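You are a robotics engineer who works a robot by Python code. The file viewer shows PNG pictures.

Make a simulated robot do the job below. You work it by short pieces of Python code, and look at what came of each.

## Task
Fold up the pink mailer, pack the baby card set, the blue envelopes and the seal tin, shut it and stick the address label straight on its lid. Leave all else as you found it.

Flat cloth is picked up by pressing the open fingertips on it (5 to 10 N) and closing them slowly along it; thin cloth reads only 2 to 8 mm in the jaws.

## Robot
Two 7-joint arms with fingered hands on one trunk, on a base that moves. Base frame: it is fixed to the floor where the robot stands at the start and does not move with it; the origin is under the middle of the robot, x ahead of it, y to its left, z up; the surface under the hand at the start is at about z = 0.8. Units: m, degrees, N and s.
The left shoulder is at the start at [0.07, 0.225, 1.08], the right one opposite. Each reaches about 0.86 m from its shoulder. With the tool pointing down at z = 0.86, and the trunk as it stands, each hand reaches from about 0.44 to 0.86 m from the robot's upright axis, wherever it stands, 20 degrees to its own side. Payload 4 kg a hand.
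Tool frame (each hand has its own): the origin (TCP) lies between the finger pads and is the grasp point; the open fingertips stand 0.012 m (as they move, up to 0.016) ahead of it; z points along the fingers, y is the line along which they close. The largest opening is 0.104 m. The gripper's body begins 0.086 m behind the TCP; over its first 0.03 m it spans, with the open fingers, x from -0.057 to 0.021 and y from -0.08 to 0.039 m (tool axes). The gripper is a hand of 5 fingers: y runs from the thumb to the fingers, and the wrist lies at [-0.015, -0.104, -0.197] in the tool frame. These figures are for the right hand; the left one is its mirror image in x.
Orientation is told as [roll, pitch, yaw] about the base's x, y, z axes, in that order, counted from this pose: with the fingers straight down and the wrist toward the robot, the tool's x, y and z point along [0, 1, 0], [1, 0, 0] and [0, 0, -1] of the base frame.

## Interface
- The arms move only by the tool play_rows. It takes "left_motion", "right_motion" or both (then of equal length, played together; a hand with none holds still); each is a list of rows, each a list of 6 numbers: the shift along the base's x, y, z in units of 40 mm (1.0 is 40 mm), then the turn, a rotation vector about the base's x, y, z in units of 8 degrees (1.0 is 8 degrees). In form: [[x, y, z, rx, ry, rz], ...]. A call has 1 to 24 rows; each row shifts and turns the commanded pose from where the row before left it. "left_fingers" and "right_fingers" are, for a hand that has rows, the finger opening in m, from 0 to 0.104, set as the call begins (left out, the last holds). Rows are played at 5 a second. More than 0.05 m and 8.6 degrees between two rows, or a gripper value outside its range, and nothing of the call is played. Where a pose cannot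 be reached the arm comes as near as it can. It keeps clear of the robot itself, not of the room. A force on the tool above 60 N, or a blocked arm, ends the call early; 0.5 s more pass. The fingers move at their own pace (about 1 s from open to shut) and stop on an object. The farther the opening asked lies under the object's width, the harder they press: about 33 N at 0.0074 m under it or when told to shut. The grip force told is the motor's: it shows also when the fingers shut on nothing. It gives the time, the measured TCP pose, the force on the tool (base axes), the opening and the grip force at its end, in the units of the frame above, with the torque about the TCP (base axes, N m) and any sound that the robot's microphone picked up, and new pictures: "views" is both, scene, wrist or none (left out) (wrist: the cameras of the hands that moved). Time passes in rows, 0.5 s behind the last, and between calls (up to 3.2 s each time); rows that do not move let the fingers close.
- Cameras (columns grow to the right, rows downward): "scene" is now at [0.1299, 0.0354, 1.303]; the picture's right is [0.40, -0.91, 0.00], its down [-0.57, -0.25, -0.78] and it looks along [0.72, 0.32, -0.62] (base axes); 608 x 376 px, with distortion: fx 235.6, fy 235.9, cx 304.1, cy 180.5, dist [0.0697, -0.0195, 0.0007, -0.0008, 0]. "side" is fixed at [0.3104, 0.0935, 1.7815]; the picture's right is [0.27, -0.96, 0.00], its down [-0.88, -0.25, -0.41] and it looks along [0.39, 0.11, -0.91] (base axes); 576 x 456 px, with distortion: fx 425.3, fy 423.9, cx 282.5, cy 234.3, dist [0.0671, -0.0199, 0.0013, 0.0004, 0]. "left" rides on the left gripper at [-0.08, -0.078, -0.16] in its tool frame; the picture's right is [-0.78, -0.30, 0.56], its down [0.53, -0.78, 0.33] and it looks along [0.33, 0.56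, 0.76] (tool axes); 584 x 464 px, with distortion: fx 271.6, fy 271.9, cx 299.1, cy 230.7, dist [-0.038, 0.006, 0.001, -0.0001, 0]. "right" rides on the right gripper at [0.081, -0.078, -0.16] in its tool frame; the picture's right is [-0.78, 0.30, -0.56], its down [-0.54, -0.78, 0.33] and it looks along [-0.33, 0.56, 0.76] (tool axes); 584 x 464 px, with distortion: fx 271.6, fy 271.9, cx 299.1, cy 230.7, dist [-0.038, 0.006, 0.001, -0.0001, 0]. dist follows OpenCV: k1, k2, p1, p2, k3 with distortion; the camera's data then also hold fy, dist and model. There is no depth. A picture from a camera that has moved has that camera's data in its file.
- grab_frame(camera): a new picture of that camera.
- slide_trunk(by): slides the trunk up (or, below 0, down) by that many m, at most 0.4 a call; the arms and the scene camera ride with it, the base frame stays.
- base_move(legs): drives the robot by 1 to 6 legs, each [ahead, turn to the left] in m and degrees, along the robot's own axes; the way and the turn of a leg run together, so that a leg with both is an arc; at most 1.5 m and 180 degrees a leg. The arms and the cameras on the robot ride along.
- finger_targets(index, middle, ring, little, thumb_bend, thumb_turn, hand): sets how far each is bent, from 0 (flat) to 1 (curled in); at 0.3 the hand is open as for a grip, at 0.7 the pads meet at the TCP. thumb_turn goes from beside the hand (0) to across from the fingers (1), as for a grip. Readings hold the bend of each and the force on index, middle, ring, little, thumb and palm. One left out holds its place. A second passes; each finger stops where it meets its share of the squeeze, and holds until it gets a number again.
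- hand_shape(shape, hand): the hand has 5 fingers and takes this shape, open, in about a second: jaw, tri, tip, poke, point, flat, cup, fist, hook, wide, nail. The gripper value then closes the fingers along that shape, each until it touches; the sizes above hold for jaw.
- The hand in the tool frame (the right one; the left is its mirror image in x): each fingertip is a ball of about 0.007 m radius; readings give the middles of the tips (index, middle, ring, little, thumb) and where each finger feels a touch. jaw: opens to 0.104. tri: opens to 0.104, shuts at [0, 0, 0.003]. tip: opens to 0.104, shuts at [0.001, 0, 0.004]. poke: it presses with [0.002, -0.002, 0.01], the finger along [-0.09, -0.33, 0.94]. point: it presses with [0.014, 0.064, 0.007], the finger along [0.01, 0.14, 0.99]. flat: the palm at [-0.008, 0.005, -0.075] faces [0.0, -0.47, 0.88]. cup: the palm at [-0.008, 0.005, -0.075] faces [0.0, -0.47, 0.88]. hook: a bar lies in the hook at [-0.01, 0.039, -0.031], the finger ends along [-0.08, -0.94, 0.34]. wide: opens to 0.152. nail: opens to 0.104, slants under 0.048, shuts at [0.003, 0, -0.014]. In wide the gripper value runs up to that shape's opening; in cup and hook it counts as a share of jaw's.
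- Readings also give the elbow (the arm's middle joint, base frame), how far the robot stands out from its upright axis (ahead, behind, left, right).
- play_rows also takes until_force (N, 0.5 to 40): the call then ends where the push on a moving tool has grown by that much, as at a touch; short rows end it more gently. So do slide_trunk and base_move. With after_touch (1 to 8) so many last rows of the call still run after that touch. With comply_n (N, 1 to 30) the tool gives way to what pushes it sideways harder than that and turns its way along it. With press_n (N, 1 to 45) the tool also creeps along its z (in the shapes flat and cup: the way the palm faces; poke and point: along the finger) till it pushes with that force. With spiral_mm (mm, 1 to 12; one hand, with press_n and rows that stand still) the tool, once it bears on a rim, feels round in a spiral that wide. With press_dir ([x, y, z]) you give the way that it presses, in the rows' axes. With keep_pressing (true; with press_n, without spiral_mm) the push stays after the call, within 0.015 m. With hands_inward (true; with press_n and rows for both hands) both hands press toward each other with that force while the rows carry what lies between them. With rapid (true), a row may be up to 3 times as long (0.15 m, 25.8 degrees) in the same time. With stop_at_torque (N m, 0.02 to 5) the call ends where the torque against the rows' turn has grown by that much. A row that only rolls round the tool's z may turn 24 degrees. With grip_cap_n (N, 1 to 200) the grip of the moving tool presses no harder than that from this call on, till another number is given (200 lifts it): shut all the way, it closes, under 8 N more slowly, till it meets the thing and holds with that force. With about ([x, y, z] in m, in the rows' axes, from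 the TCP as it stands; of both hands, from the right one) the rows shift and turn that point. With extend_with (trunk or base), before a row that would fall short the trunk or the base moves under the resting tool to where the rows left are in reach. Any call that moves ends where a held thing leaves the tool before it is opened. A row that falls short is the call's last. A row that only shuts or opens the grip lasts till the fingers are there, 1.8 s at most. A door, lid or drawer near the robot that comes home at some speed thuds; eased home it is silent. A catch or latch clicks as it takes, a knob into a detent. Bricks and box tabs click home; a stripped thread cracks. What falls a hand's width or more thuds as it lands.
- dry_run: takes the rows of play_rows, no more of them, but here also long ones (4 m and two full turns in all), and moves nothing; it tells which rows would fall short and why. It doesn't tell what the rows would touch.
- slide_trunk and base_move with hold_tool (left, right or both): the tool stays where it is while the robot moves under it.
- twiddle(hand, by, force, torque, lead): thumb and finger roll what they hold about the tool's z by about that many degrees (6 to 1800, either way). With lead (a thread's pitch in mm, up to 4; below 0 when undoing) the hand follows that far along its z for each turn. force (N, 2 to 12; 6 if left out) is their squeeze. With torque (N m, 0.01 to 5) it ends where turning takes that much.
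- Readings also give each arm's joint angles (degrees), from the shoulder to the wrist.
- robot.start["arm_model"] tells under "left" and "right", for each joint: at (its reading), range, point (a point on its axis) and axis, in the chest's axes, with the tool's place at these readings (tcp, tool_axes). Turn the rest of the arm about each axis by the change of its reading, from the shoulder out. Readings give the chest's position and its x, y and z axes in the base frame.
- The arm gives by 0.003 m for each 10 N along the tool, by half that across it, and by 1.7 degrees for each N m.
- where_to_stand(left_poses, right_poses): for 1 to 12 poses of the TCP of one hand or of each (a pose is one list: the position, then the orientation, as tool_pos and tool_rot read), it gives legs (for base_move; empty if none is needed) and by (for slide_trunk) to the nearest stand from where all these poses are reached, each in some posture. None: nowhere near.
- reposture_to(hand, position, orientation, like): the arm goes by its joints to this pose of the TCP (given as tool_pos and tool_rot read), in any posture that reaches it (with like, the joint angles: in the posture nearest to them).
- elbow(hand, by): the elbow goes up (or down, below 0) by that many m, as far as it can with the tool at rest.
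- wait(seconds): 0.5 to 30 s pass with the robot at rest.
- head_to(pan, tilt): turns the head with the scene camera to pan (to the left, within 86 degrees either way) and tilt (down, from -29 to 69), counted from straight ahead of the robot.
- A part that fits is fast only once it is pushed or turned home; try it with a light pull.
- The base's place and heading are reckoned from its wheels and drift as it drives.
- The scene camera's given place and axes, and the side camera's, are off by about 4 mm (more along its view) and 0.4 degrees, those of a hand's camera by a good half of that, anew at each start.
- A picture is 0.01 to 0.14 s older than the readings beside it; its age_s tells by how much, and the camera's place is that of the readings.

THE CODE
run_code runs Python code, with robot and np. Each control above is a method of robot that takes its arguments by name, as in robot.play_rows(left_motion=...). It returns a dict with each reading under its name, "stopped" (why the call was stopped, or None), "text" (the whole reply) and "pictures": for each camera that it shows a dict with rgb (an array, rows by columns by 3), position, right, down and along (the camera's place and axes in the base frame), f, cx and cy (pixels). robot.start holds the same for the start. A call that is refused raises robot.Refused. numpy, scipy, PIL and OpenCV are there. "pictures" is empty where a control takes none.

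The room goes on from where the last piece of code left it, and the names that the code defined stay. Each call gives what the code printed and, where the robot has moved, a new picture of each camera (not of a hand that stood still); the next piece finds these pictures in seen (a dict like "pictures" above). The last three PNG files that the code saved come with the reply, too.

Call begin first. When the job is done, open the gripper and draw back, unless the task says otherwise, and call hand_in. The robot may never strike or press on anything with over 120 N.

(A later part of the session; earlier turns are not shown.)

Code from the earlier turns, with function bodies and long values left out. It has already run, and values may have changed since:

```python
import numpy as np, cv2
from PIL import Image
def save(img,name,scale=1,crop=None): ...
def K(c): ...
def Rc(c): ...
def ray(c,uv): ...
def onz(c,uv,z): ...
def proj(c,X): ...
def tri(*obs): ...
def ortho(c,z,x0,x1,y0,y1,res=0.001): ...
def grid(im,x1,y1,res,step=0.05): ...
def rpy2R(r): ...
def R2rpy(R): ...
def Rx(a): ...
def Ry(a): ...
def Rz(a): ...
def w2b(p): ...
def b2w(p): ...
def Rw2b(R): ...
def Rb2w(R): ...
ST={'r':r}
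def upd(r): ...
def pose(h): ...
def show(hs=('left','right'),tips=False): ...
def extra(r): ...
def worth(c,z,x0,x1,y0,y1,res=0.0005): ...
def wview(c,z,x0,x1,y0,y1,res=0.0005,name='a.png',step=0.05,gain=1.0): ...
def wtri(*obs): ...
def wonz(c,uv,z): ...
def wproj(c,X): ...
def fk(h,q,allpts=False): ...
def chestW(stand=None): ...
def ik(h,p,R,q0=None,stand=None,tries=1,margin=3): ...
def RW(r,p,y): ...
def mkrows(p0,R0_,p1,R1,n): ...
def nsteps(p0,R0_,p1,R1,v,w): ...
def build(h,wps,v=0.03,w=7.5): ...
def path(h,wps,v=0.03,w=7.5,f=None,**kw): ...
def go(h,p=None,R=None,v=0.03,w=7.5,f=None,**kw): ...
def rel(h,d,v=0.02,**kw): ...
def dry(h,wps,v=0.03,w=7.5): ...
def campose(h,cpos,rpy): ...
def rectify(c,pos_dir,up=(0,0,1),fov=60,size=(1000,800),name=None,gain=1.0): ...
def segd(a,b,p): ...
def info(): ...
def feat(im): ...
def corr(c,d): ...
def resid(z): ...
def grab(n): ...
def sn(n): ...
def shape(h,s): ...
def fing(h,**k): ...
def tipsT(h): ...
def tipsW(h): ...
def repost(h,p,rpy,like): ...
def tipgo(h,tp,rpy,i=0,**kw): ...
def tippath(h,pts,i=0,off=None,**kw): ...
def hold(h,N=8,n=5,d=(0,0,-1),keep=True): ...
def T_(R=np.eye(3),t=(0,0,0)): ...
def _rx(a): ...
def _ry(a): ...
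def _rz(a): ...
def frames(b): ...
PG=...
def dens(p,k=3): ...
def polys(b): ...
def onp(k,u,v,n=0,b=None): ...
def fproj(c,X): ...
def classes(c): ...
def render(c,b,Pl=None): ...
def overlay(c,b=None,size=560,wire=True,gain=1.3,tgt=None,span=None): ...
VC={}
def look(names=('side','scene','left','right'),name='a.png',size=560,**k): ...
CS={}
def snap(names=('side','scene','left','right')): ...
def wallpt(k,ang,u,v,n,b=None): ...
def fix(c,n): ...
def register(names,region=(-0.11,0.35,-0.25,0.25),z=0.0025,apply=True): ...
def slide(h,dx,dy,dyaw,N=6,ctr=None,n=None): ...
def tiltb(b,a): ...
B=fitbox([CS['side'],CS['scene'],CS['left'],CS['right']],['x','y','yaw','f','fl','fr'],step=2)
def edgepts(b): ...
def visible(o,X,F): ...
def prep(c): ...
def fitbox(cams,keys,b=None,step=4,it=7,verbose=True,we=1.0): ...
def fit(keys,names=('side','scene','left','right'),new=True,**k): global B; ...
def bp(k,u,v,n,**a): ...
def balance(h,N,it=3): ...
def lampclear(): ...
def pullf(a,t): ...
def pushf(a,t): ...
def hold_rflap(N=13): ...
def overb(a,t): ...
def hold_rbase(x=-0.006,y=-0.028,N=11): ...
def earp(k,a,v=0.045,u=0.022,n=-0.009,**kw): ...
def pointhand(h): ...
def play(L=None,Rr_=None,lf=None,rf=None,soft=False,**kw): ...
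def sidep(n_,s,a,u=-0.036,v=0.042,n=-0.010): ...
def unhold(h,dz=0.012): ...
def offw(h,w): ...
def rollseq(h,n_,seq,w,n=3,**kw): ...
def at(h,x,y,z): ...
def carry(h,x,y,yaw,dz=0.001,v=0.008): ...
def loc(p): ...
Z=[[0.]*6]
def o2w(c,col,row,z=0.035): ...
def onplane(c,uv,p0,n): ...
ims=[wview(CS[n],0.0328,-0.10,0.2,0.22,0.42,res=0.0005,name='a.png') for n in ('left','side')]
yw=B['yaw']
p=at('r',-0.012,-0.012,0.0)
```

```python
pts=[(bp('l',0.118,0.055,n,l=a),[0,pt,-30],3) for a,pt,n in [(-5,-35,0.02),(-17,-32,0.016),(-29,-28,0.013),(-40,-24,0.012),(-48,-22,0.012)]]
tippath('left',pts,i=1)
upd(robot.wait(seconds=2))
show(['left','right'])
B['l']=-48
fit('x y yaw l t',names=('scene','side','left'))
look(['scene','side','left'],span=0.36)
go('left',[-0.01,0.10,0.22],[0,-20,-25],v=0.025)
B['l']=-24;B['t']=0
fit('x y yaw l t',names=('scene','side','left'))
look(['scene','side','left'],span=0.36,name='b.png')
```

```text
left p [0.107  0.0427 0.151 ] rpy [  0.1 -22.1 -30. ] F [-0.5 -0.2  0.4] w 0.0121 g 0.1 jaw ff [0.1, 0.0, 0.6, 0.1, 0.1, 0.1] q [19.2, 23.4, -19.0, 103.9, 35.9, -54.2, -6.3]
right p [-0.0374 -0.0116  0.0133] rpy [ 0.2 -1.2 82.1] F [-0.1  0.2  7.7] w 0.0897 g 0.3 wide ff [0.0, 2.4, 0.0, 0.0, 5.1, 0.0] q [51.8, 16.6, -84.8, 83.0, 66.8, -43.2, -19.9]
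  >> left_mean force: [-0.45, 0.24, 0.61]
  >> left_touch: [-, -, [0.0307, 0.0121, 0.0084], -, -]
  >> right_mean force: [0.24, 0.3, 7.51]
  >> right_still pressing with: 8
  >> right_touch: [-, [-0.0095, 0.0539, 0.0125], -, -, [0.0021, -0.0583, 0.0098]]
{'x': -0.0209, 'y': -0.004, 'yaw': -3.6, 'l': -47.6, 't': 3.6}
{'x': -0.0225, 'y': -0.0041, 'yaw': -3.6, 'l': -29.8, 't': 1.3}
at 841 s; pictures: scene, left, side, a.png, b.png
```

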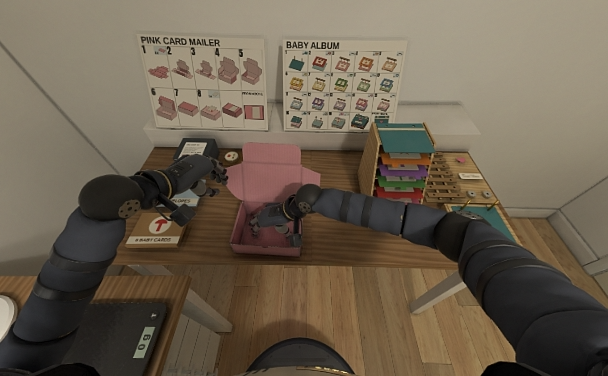

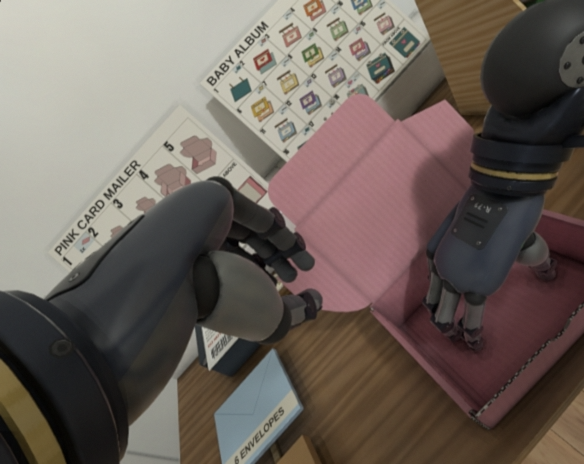

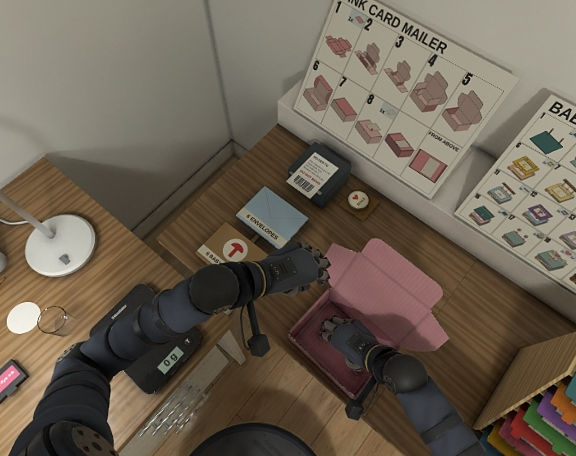

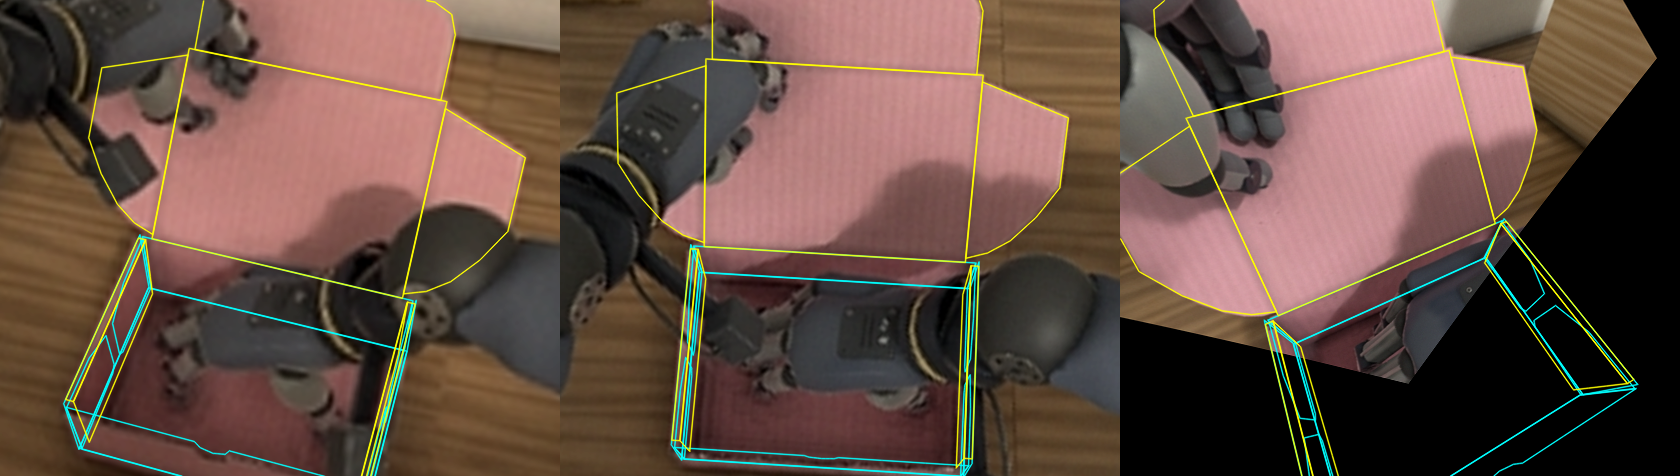

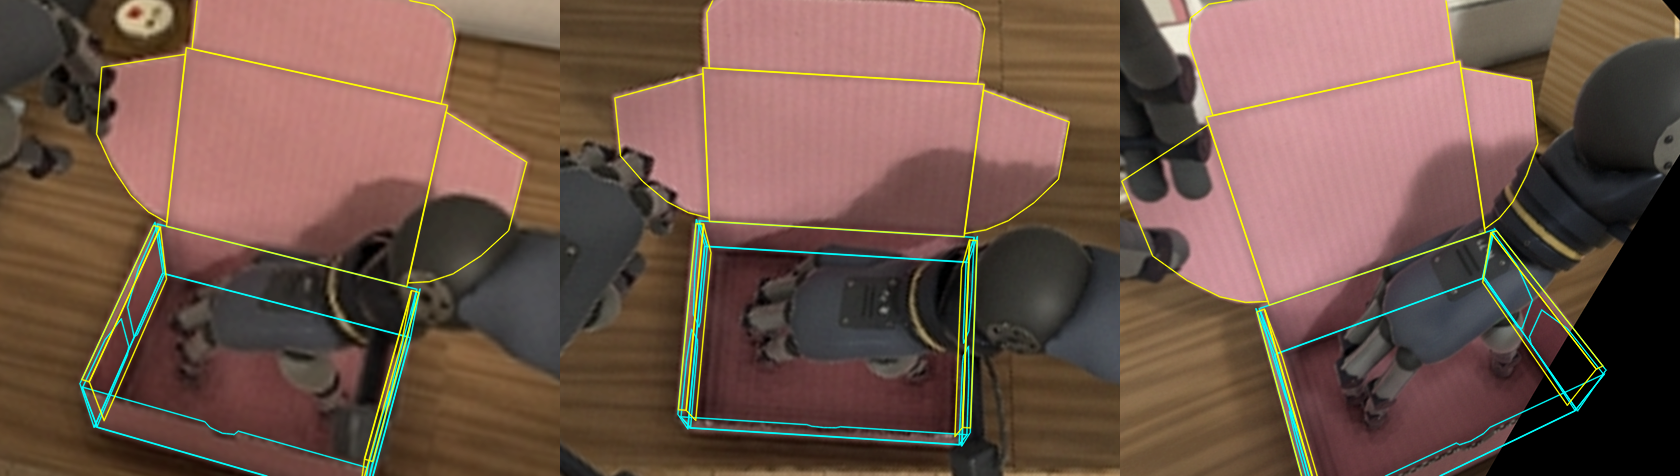

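```python
unhold('right'); rel('right',[0,0,0.085],v=0.015); go('right',[-0.06,-0.20,0.16],[0,0,75],v=0.025)
print(ik('left',[-0.0245,0.268,0.028],RW(0,0,0)))
go('left',[-0.03,0.24,0.16],[0,0,0]); shape('left','wide')
go('left',[-0.0245,0.268,0.07],[0,0,0],f=0.122,v=0.02)
upd(robot.wait(seconds=0.6))
show(['left'],tips=True); print(lampclear())
fit('x y yaw l',names=('scene','side','right'))
snap()
wview(CS['left'],0.0328,-0.11,0.1,0.2,0.42,res=0.0004,name='a.png',gain=1.2);
```

```text
(np.float64(0.0), array([ -7.,  34.,   2., 107.,  30., -62.,   9.]), array([-0.437,  0.312,  0.197]))
left p [-0.0244  0.2641  0.0675] rpy [ 0.2 -0.2  0.3] F [-0.7 -0.9  0.4] w 0.1215 g 0.0 wide ff [0.1, 0.0, 0.1, 0.0, 0.1, 0.0] q [-6.1, 36.0, 3.6, 112.9, 30.5, -67.8, 11.1]
   tips [[0.0437, 0.2583, 0.0684], [0.0438, 0.2755, 0.0696], [0.0443, 0.2918, 0.073], [0.0392, 0.3073, 0.0917], [-0.0934, 0.2643, 0.0711]]
  >> left_mean force: [-0.08, 0.09, 0.14]
  >> right_mean force: [0.08, -0.16, -0.58]
0.187
{'x': -0.023, 'y': -0.0031, 'yaw': -3.2, 'l': -29.5}
at 852 s; pictures: scene, right, left, side, a.png
```

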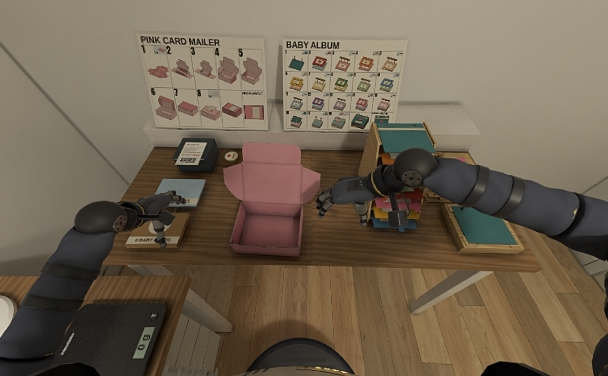

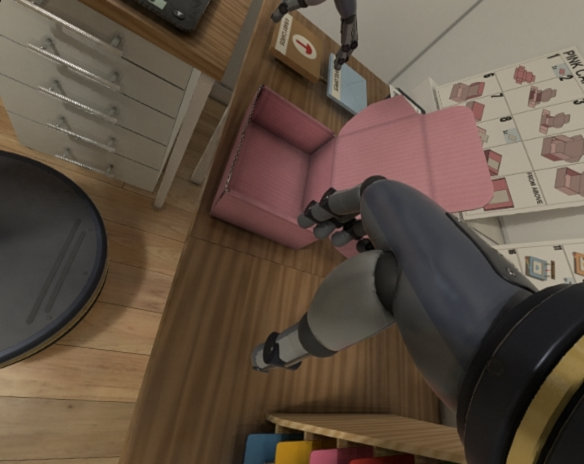

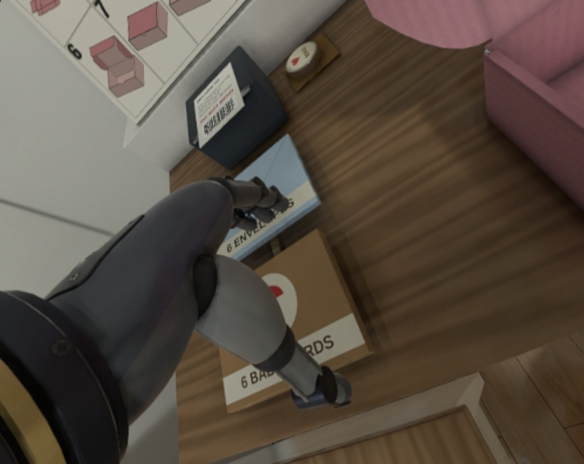

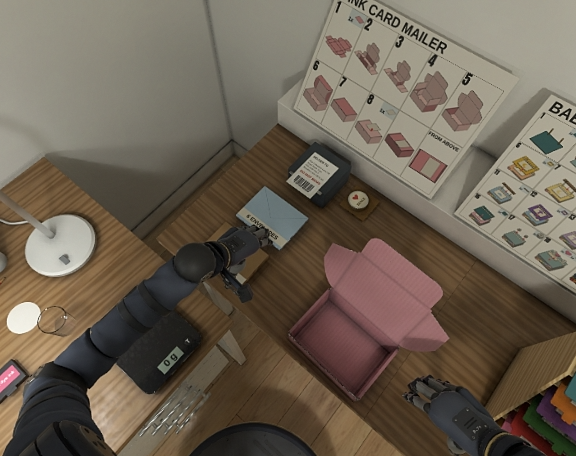

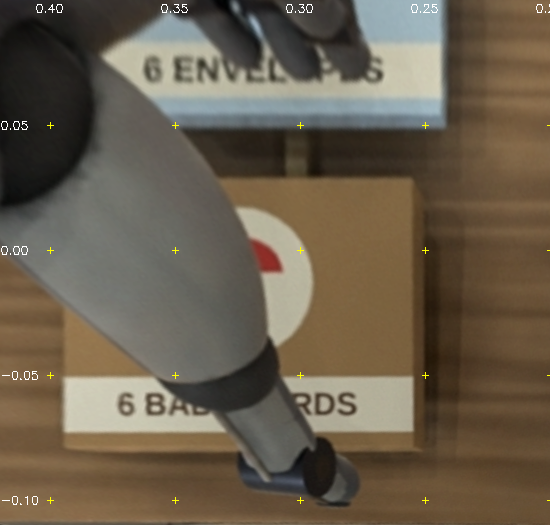

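```python
go('left',[-0.0250,0.272,0.045],[0,0,0],v=0.006)
go('left',[-0.0250,0.272,0.0265],[0,0,0],v=0.004,until_force=2.5); show(['left'],tips=True)
r=play(L=Z*7,lf=0.095,grip_cap_n=16,soft=True); show(['left'],tips=True); print(tipsT('left').round(4))
r=rel('left',[0,0,0.012],v=0.003,soft=True)
upd(robot.wait(seconds=1.5))
show(['left'],tips=True); print(tipsT('left').round(4))
snap()
rectify(CS['left'],[-0.03,0.30,0.04],up=(0,0,1),fov=65,size=(700,500),name='a.png',gain=1.2)
rectify(CS['right'],[-0.03,0.30,0.04],fov=24,size=(700,500),name='b.png',gain=1.4);
```

```text
left p [-0.0236  0.2716  0.025 ] rpy [ 0.   0.4 -0.2] F [-0.8 -0.5 -0.1] w 0.1215 g 0.1 wide ff [0.0, 0.0, 0.0, 0.1, 0.0, 0.0] q [-6.6, 34.8, 2.0, 106.0, 30.3, -61.3, 7.8]
   tips [[0.0444, 0.2652, 0.0252], [0.0447, 0.2824, 0.0263], [0.0454, 0.2987, 0.0297], [0.0406, 0.3143, 0.0484], [-0.0925, 0.2725, 0.0293]]
  >> left joints allow a turn about the tool's z of: [190.0, -220.0]
left p [-0.024   0.2728  0.0291] rpy [ 0.   0.2 -0.2] F [ 0.3 -0.5  4.9] w 0.103 g 15.9 wide ff [14.4, 2.5, 2.0, 0.0, 18.4, 0.0] q [-6.5, 34.8, 2.1, 106.2, 30.5, -61.4, 7.8]
   tips [[0.0353, 0.2665, 0.0265], [0.0342, 0.283, 0.0251], [0.033, 0.3, 0.0288], [0.0303, 0.3158, 0.047], [-0.0857, 0.273, 0.0281]]
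  >> left_mean force: [-0.09, -0.11, 3.11]
  >> left_touch: [[-0.0066, 0.0525, -0.0043], [0.0111, 0.0518, 0.004], [0.0258, 0.0516, 0.0006], -, [-0.0003, -0.0563, -0.0034]]
  >> right_mean force: [-0.03, 0.02, 0.17]
  >> left joints allow a turn about the tool's z of: [190.0, -220.0]
[[-0.0061  0.0593  0.0024]
 [ 0.0104  0.0582  0.0038]
 [ 0.0274  0.0569  0.0001]
 [ 0.0432  0.0541 -0.0181]
 [ 0.0001 -0.0617  0.0012]]
left p [-0.0254  0.2724  0.0382] rpy [-0.1  0.4 -0.2] F [-0.5  0.1 -0.6] w 0.103 g 16.1 wide ff [13.4, 2.4, 2.1, 0.0, 17.9, 0.1] q [-6.6, 35.5, 2.7, 107.8, 31.0, -63.0, 8.4]
   tips [[0.0339, 0.2662, 0.0354], [0.0328, 0.2827, 0.034], [0.0316, 0.2997, 0.0377], [0.029, 0.3155, 0.0558], [-0.0871, 0.2727, 0.0374]]
  >> left_mean force: [0.06, -0.15, -0.93]
  >> left_touch: [[-0.0061, 0.0525, -0.0035], [0.0113, 0.0525, 0.0036], [0.0274, 0.0524, 0.0004], -, [-0.0001, -0.0553, -0.0028]]
  >> right_mean force: [0.08, -0.12, 0.19]
[[-0.0061  0.0593  0.0024]
 [ 0.0104  0.0582  0.0038]
 [ 0.0274  0.0569  0.0001]
 [ 0.0432  0.0541 -0.0181]
 [ 0.0001 -0.0617  0.0012]]
at 859 s; pictures: scene, left, side, a.png, b.png
```

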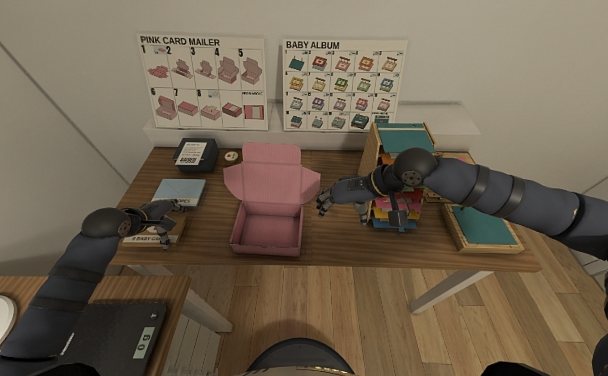

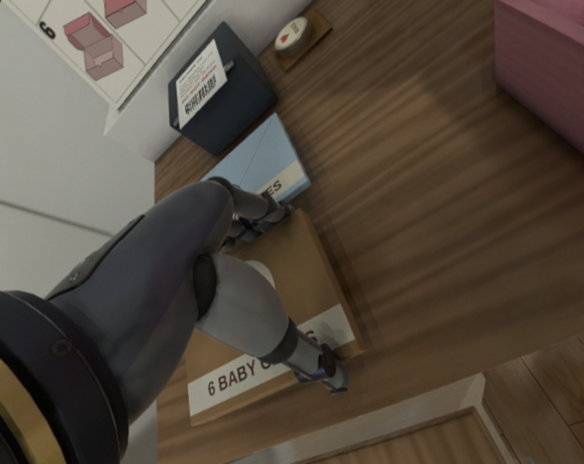

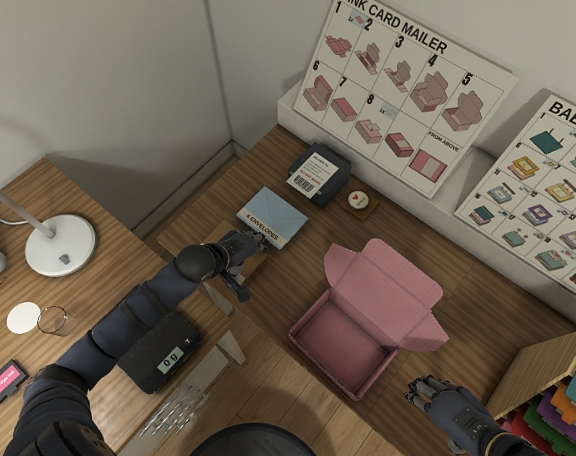

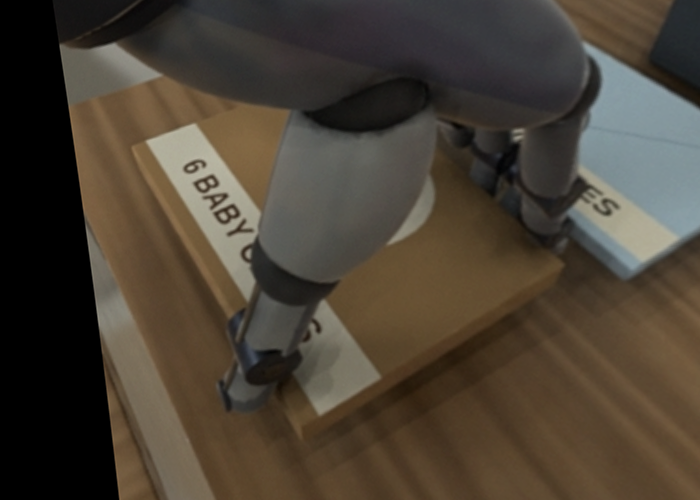

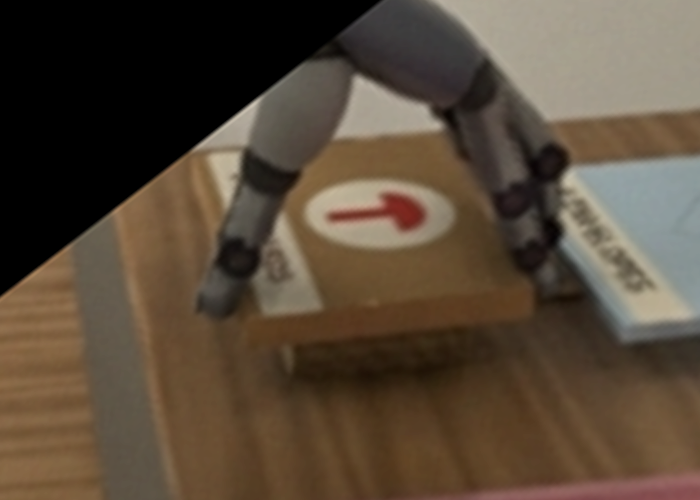

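```python
HELD=dict(x0=-0.018,x1=0.121,y0=-0.0555,y1=0.0525,z0=-0.0035,z1=0.0125,sag=0.0)
def heldpts(p=None,R=None,H=None):
    H=H or HELD
    if p is None: p,R=pose('left')
    P=np.array([[x,y,z] for z in (H['z0'],H['z1']) for x,y in ((H['x0'],H['y0']),(H['x1'],H['y0']),(H['x1'],H['y1']),(H['x0'],H['y1']))])
    P=(P-[0,0,H['z0']])@Ry(-H['sag']).T+[0,0,H['z0']]
    return p+P@R.T
def drawcub(vc,im,P,col=(255,0,255)):
    uv=np.round(fproj(vc,P)*16).astype(np.int32)
    for a,b in [(0,1),(1,2),(2,3),(3,0),(4,5),(5,6),(6,7),(7,4),(0,4),(1,5),(2,6),(3,7)]:
        cv2.line(im,tuple(int(t) for t in uv[a]),tuple(int(t) for t in uv[b]),col,1,cv2.LINE_AA,4)
def lookheld(names=('left','right','scene'),span=0.24,name='a.png',wire=False,P=None,tgt=None):
    P=heldpts() if P is None else P; ims=[]
    for n in names:
        im=overlay(CS[n],size=560,wire=wire,tgt=P.mean(0) if tgt is None else tgt,span=span); drawcub(VC[n],im,P); ims.append(im)
    Image.fromarray(np.hstack(ims) if len(ims)<4 else np.vstack([np.hstack(ims[:2]),np.hstack(ims[2:])])).save(name)
rel('left',[0,0,0.025],v=0.006)
upd(robot.wait(seconds=0.5)); show(['left'])
snap(); lookheld()
```

```text
left p [-0.0249  0.2751  0.0624] rpy [-0.1  0.4 -0.2] F [-0.2 -0.2 -1. ] w 0.1022 g 15.7 wide ff [14.0, 2.2, 1.8, 0.0, 18.0, 0.0] q [-5.9, 37.0, 3.9, 110.7, 32.4, -66.7, 9.6]
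  >> left_mean force: [0.14, 0.13, -0.98]
  >> left_touch: [[-0.007, 0.052, -0.0027], [0.0109, 0.0519, 0.0035], [0.0284, 0.0515, -0.0002], -, [0.0016, -0.056, -0.0032]]
  >> right_mean force: [0.11, 0.24, 0.36]
at 861 s; pictures: scene, left, side, a.png
```

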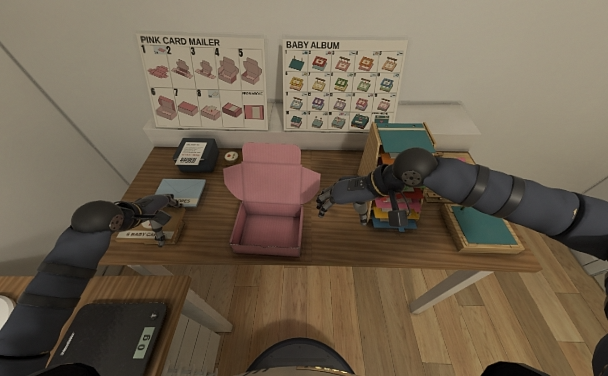

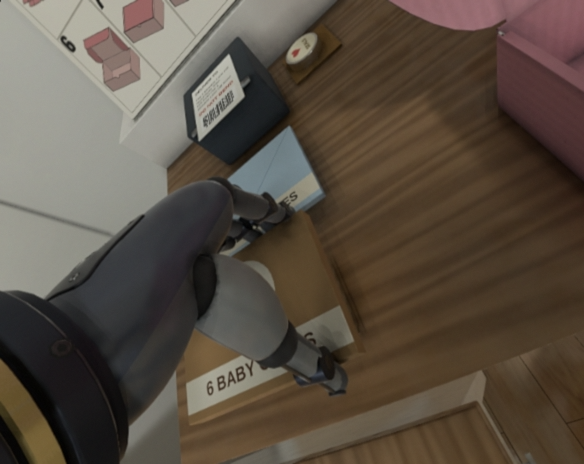

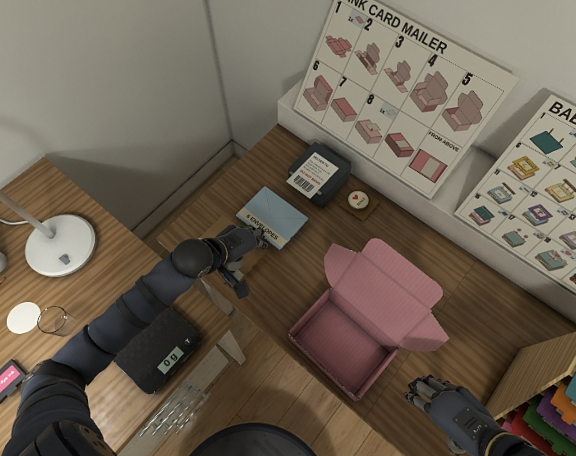

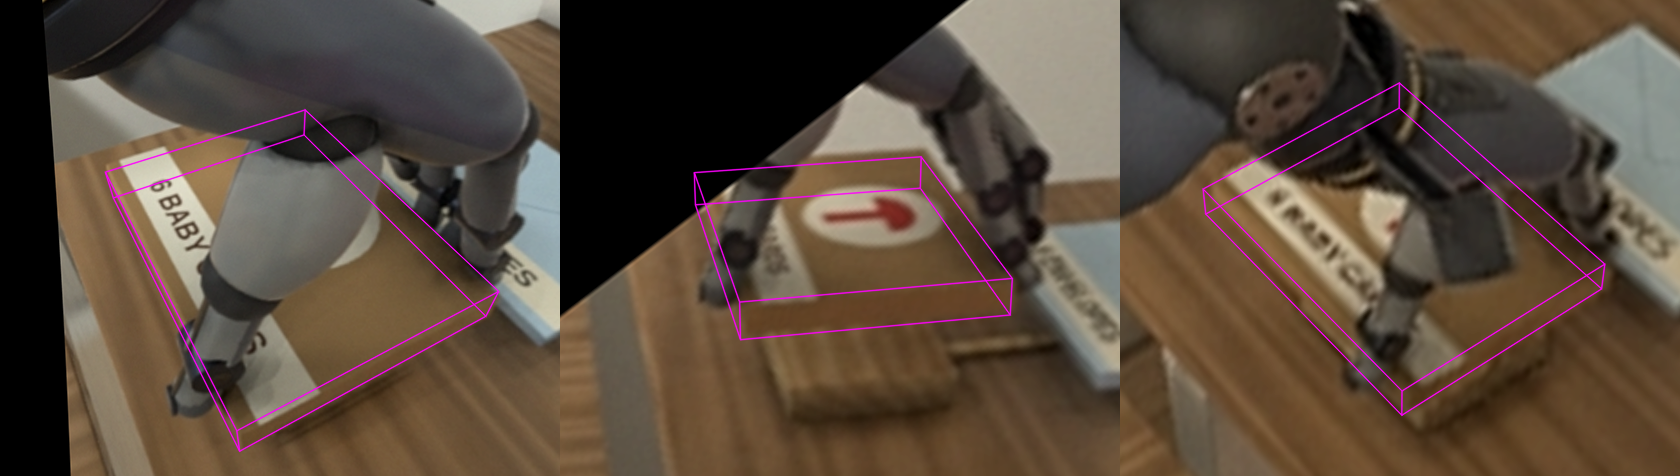

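```python
HELD['sag']=-2.0
yw=B['yaw']
Rp=Rz(yw)@RW(-31.5,0,0)
pp=at('l',-0.0015,-0.027,0.074)
print(ik('left',pp,Rp), np.array([loc(q) for q in heldpts(pp,Rp)]).round(4))
rel('left',[0,0,0.07],v=0.012)
go('left',at('l',-0.0015,0.06,0.14),Rz(yw)@RW(-12,0,0),v=0.018,w=3)
go('left',at('l',-0.0015,-0.027,0.135),Rp,v=0.012,w=3)
upd(robot.wait(seconds=0.5)); show(['left'])
fit('x y yaw',names=('scene','side','right','left'))
print(np.array([loc(q) for q in heldpts()]).round(4))
lookheld(names=('left','right','scene','side'),wire=True,span=0.28)
```

```text
(np.float64(0.0), array([  0.,  13., -17., 114.,  27., -65.,  28.]), array([-0.403,  0.197,  0.147])) [[-0.057  -0.0408  0.0831]
 [-0.057   0.0801  0.0147]
 [ 0.051   0.0801  0.0147]
 [ 0.051  -0.0408  0.0831]
 [-0.057  -0.0487  0.0692]
 [-0.057   0.0723  0.0008]
 [ 0.051   0.0723  0.0008]
 [ 0.051  -0.0487  0.0692]]
left p [-0.0258 -0.0284  0.1373] rpy [-31.6  -0.4  -3. ] F [ 0.6 -0.4 -0.1] w 0.1039 g 16.1 wide ff [10.3, 2.5, 3.1, 0.0, 15.3, 0.0] q [4.4, 13.1, -15.7, 122.2, 27.0, -75.6, 32.9]
  >> left_mean force: [0.06, -0.06, -0.54]
  >> left_touch: [[-0.0063, 0.0531, -0.0038], [0.0112, 0.0528, 0.004], [0.0283, 0.0532, -0.0001], -, [-0.0001, -0.055, -0.003]]
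  >> right_mean force: [-0.21, -0.3, 0.43]
{'x': -0.0245, 'y': -0.0031, 'yaw': -3.2}
[[-0.0554 -0.0394  0.1461]
 [-0.0554  0.0815  0.0774]
 [ 0.0526  0.0819  0.0782]
 [ 0.0526 -0.039   0.1468]
 [-0.0553 -0.0473  0.1322]
 [-0.0553  0.0736  0.0635]
 [ 0.0527  0.074   0.0643]
 [ 0.0527 -0.0469  0.1329]]
at 869 s; pictures: scene, left, side, a.png
```

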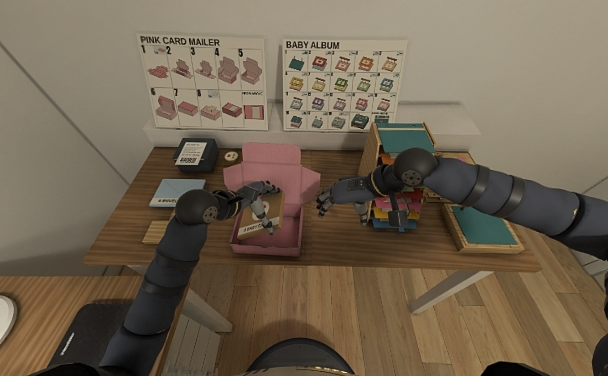

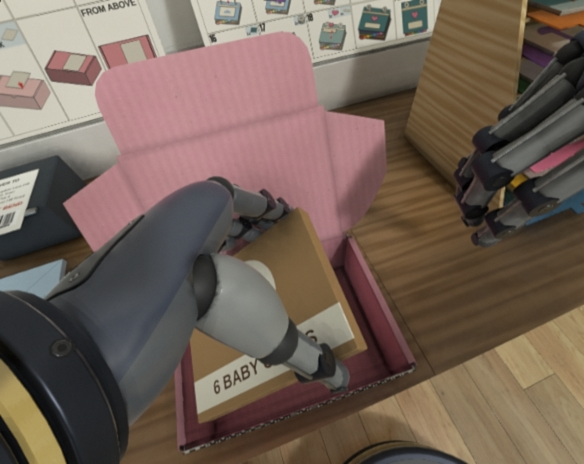

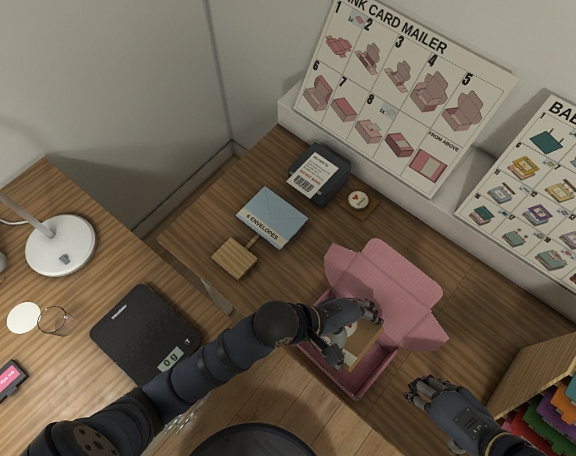

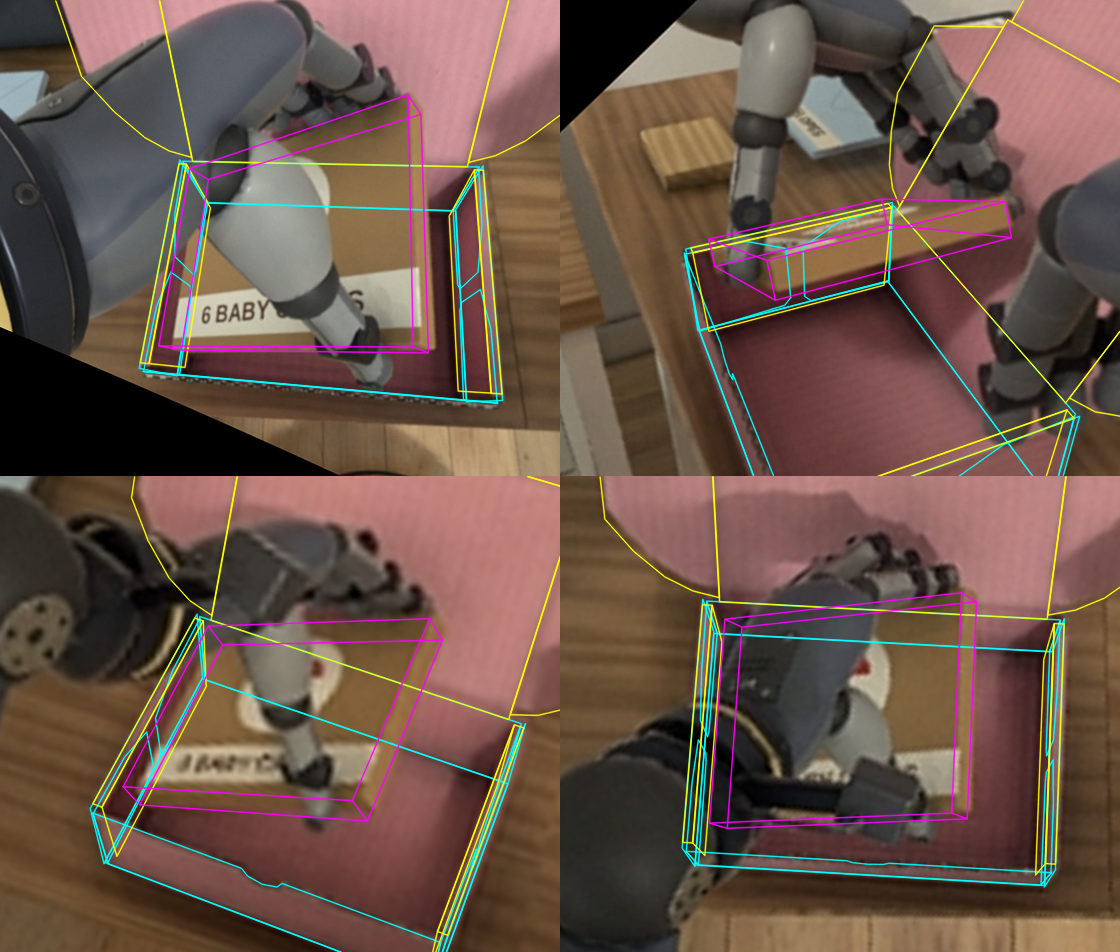

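```python
HELD['sag']=3
r=go('left',at('l',-0.002,-0.027,0.095),Rp,v=0.008,until_force=2.5); show(['left'])
r=go('left',at('l',-0.002,-0.027,0.075),Rp,v=0.003,until_force=2.5); show(['left'],tips=True)
print(np.array([loc(q) for q in tipsW('left')]).round(4))
fit('x y yaw',names=('scene','side','right','left'))
print(np.array([loc(q) for q in heldpts()]).round(4))
lookheld(names=('left','right','scene','side'),wire=True,span=0.28)
```

```text
left p [-0.0278 -0.0301  0.0933] rpy [-31.7   0.3  -3.5] F [-0.9 -0.2 -0.2] w 0.1039 g 15.9 wide ff [11.1, 2.0, 3.0, 0.0, 15.8, 0.0] q [1.1, 13.4, -16.4, 117.0, 27.3, -68.2, 29.6]
  >> left_touch: [[-0.0056, 0.0532, -0.0041], [0.0118, 0.0533, 0.0033], [0.0281, 0.0525, -0.0002], -, [0.0007, -0.0548, -0.0032]]
  >> left joints allow a turn about the tool's z of: [210.0, -50.0]
left p [-0.0286 -0.031   0.0756] rpy [-31.3   0.1  -3.2] F [ 0.3 -0.1  0.5] w 0.1032 g 15.6 wide ff [11.0, 2.1, 2.6, 0.1, 15.2, 0.1] q [-0.2, 13.2, -16.9, 114.9, 26.5, -65.0, 28.6]
   tips [[0.0299, -0.0401, 0.0769], [0.03, -0.0268, 0.0657], [0.0294, -0.0109, 0.061], [0.0279, 0.0122, 0.0685], [-0.0908, -0.0279, 0.0752]]
  >> left_touch: [[-0.0063, 0.0521, -0.0047], [0.0111, 0.0526, 0.0044], [0.0284, 0.0518, 0.0007], -, [-0.0002, -0.0558, -0.0031]]
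  >> left joints allow a turn about the tool's z of: [210.0, -50.0]
[[ 0.0563 -0.0339  0.0742]
 [ 0.0557 -0.0207  0.063 ]
 [ 0.0543 -0.0049  0.0583]
 [ 0.0515  0.0182  0.0658]
 [-0.0648 -0.0285  0.0725]]
{'x': -0.0236, 'y': -0.0033, 'yaw': -3.1}
[[-0.0591 -0.0409  0.0861]
 [-0.0591  0.0739  0.0078]
 [ 0.0489  0.0738  0.0076]
 [ 0.0489 -0.0411  0.0859]
 [-0.0591 -0.05    0.0729]
 [-0.0591  0.0649 -0.0054]
 [ 0.0489  0.0647 -0.0056]
 [ 0.0489 -0.0501  0.0727]]
at 872 s; pictures: scene, left, side, a.png
```

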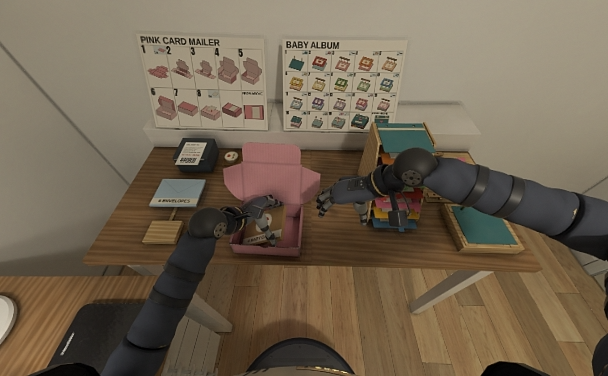

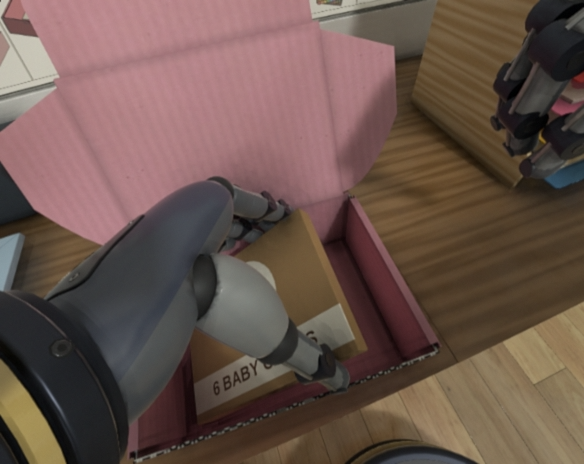

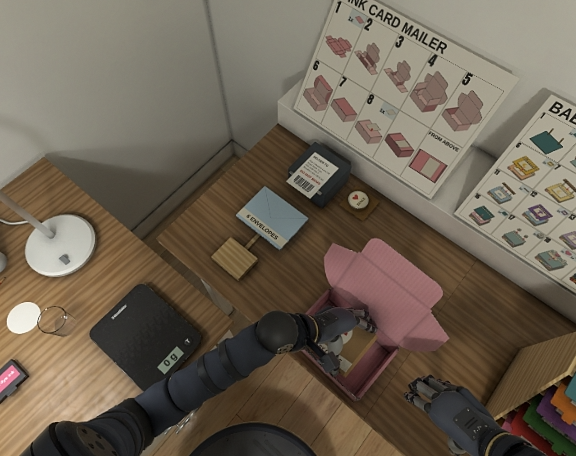

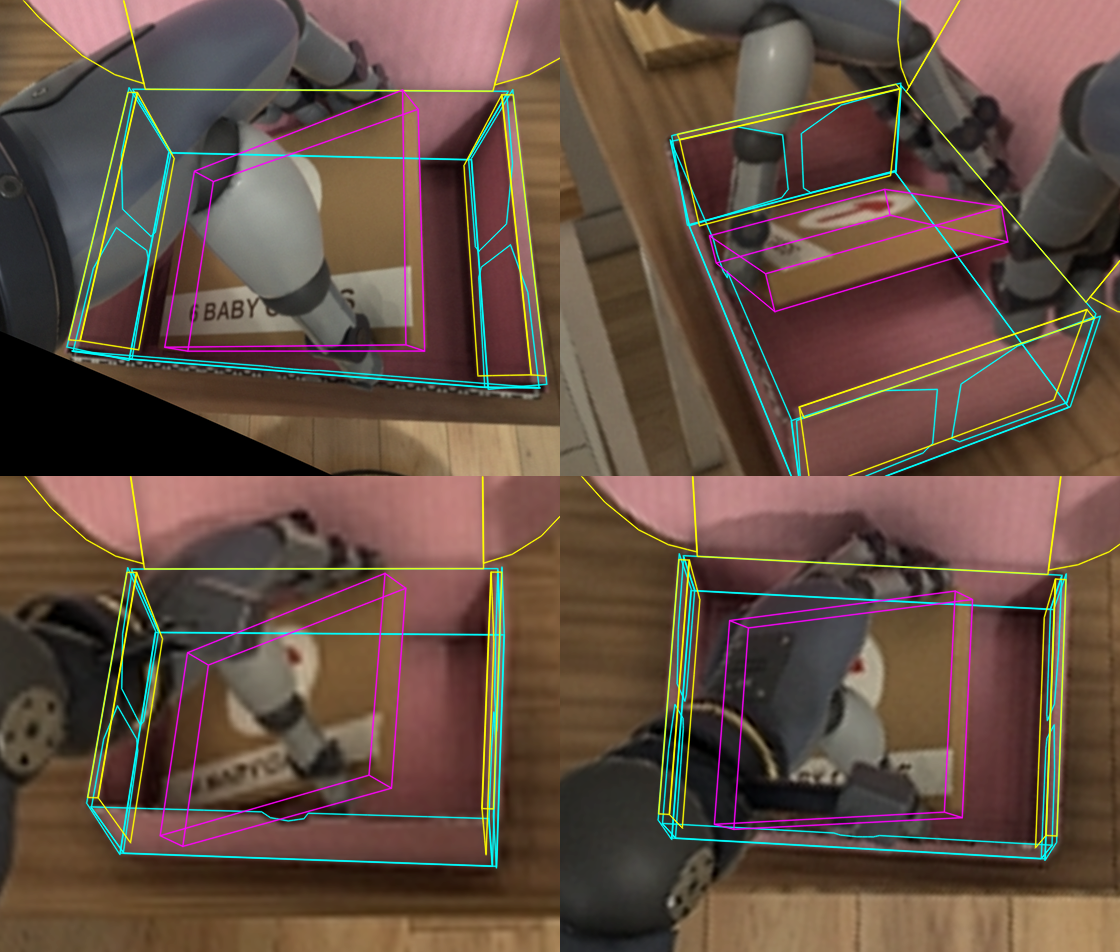

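```python
r=go('left',at('l',0.0005,-0.027,0.0745),Rp,v=0.0015,until_force=2.5); show(['left'])
print(np.array([loc(q) for q in tipsW('left')]).round(4),ST['r']['left_bend'])
tb=ST['r']['left_bend'][4]
r=fing('left',thumb_bend=max(0.0,tb-0.12)); show(['left'],tips=True)
print([l for l in ST['r']['text'].split('\n') if 'heard' in l])
snap()
look(['left','right','scene','side'],span=0.28,tgt=at('l',0,0,0.04),wire=False)
```

```text
left p [-0.0241 -0.0297  0.0747] rpy [-31.3   0.1  -3.2] F [ 0.  -0.5 -0.8] w 0.1031 g 15.8 wide ff [10.4, 2.4, 1.9, 0.0, 14.6, 0.0] q [0.4, 13.4, -16.7, 114.0, 27.0, -64.7, 28.2]
  >> left_touch: [[-0.0064, 0.0526, -0.0047], [0.0113, 0.053, 0.0041], [0.0261, 0.0528, 0.0018], -, [0.0002, -0.056, -0.0026]]
  >> left joints allow a turn about the tool's z of: [210.0, -50.0]
[[ 0.0601 -0.033   0.0724]
 [ 0.0592 -0.019   0.0621]
 [ 0.0584 -0.0041  0.0574]
 [ 0.0551  0.0199  0.0649]
 [-0.0613 -0.0266  0.0716]] [0.3, 0.31, 0.32, 0.33, 0.3, 0.97]
left p [-0.024 -0.03   0.075] rpy [-31.3   0.   -3.2] F [0.4 0.3 0.4] w 0.1092 g 0.0 fingers ff [0.1, 0.1, 0.0, 0.1, 0.0, 0.1] q [0.4, 13.4, -16.7, 114.0, 27.0, -64.7, 28.2]
   tips [[0.0295, -0.0401, 0.0746], [0.0346, -0.0258, 0.0652], [0.0346, -0.0109, 0.0605], [0.0325, 0.0133, 0.068], [-0.0919, -0.0239, 0.0765]]
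  >> left_mean force: [-0.11, -0.03, 0.11]
  >> right_mean force: [-0.03, 0.04, -0.09]
[]
at 875 s; pictures: scene, left, side, a.png
```

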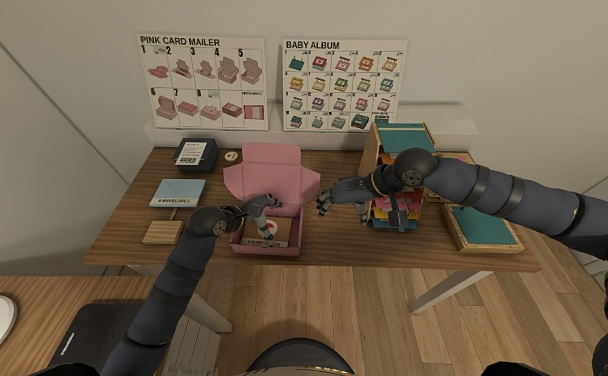

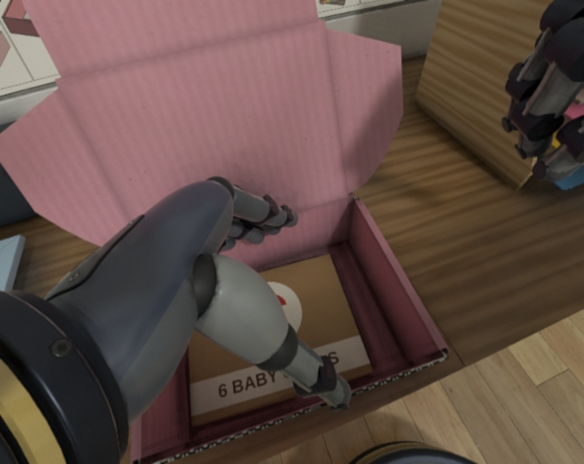

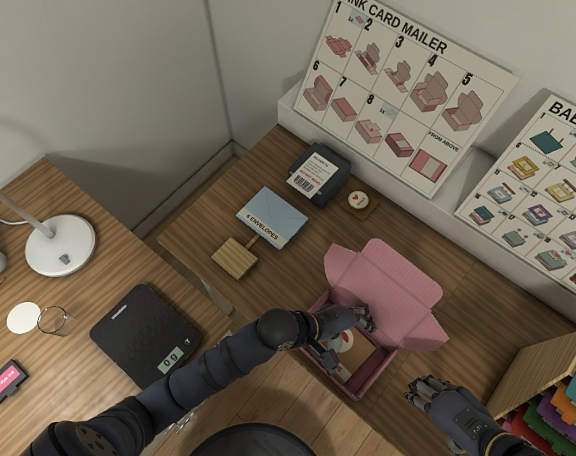

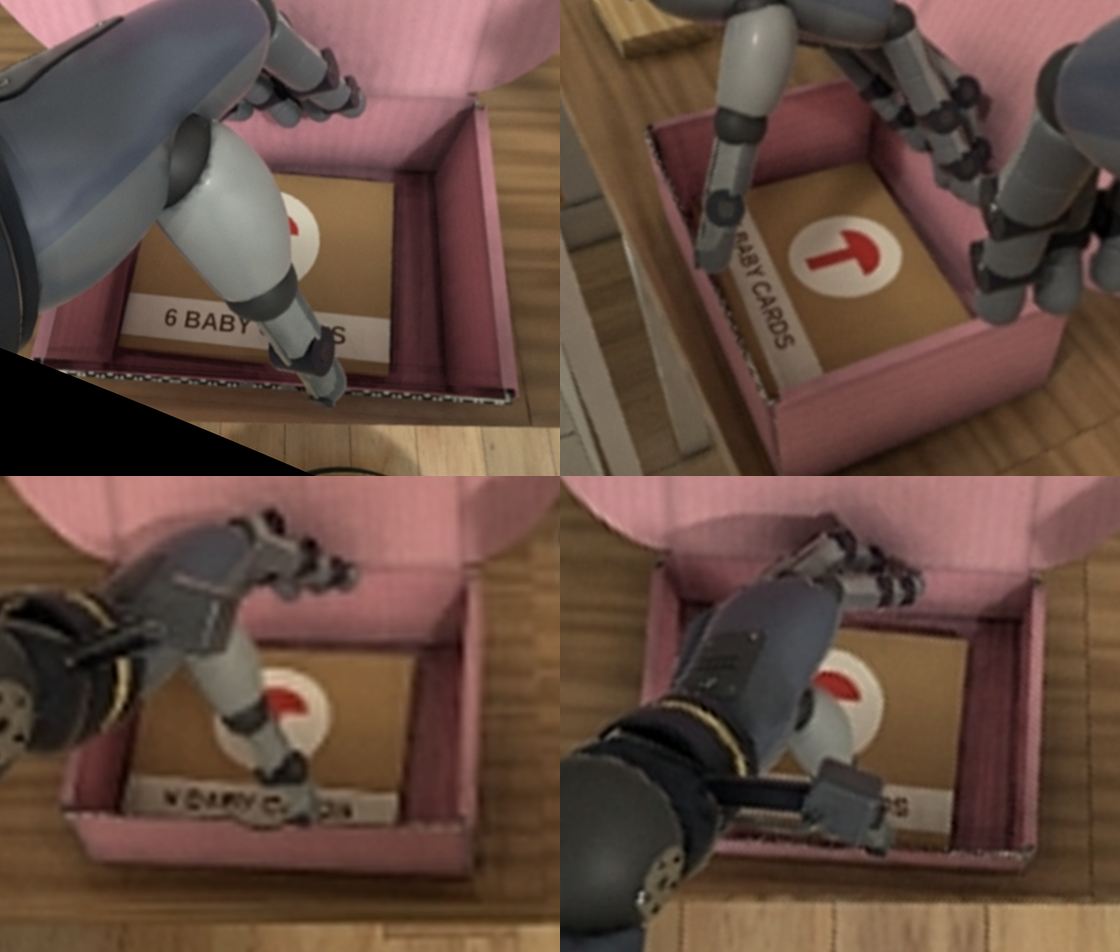

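```python
rel('left',[-0.006,0.01,0.06],v=0.012)
go('left',[0.0,0.14,0.19],[0,0,-10],v=0.025)
upd(robot.wait(seconds=0.5))
fit('x y yaw f',names=('scene','side','right','left'))
def lview(c,z,x0=-0.085,x1=0.085,y0=-0.11,y1=0.11,res=0.0004,gain=1.4,b=None):
    # ortho view in box-local frame at world height z
    X,Yv=np.meshgrid(np.arange(x1,x0,-res),np.arange(y1,y0,-res),indexing='ij')
    T=frames(b or B)['base']; P=np.stack([X,Yv,np.zeros_like(X)],-1)@T[:3,:3].T+T[:3,3]; P[...,2]=z
    uv=wproj(c,P.reshape(-1,3)).astype(np.float32).reshape(X.shape+(2,))
    im=cv2.remap(c['rgb'],uv[...,0],uv[...,1],cv2.INTER_CUBIC); im=np.clip(im*gain,0,255).astype(np.uint8)
    f=lambda x,y:(int(round((y1-y)/res)),int(round((x1-x)/res)))
    cv2.rectangle(im,f(0.0652,0.0898),f(-0.0652,-0.0898),(0,255,255),1)
    cv2.drawMarker(im,f(0,0),(255,255,0),cv2.MARKER_CROSS,9,1)
    return im
Image.fromarray(np.hstack([lview(CS[n],0.0197) for n in ('left','side','scene')])).save('a.png')
show(['left','right']); info()
```

```text
{'x': -0.0211, 'y': -0.0024, 'yaw': -3.2, 'f': 83.1}
left p [0.0002 0.1368 0.1896] rpy [ -0.6  -0.4 -10.5] F [ 0.1 -0.6  0. ] w 0.1095 g 0.1 fingers ff [0.0, 0.1, 0.0, 0.0, 0.0, 0.1] q [17.7, 32.9, -11.9, 124.0, 32.2, -92.1, 18.8]
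right p [-0.0584 -0.203   0.1595] rpy [ 0.1  0.3 75.2] F [ 0.6  0.2 -0.2] w 0.091 g 0.1 wide ff [0.0, 0.1, 0.0, 0.0, 0.1, 0.0] q [59.7, 53.0, -75.2, 117.6, 78.9, -53.6, -15.4]
  >> left_mean force: [-0.18, -0.04, 0.08]
  >> right_mean force: [0.11, 0.29, 0.02]
chest [-0.4902 -0.0994  0.47  ] head 0.5 elbows [-0.32   0.302  0.213] [-0.232 -0.573  0.365]
lamp clearance 0.236
at 879 s; pictures: scene, left, side, a.png
```

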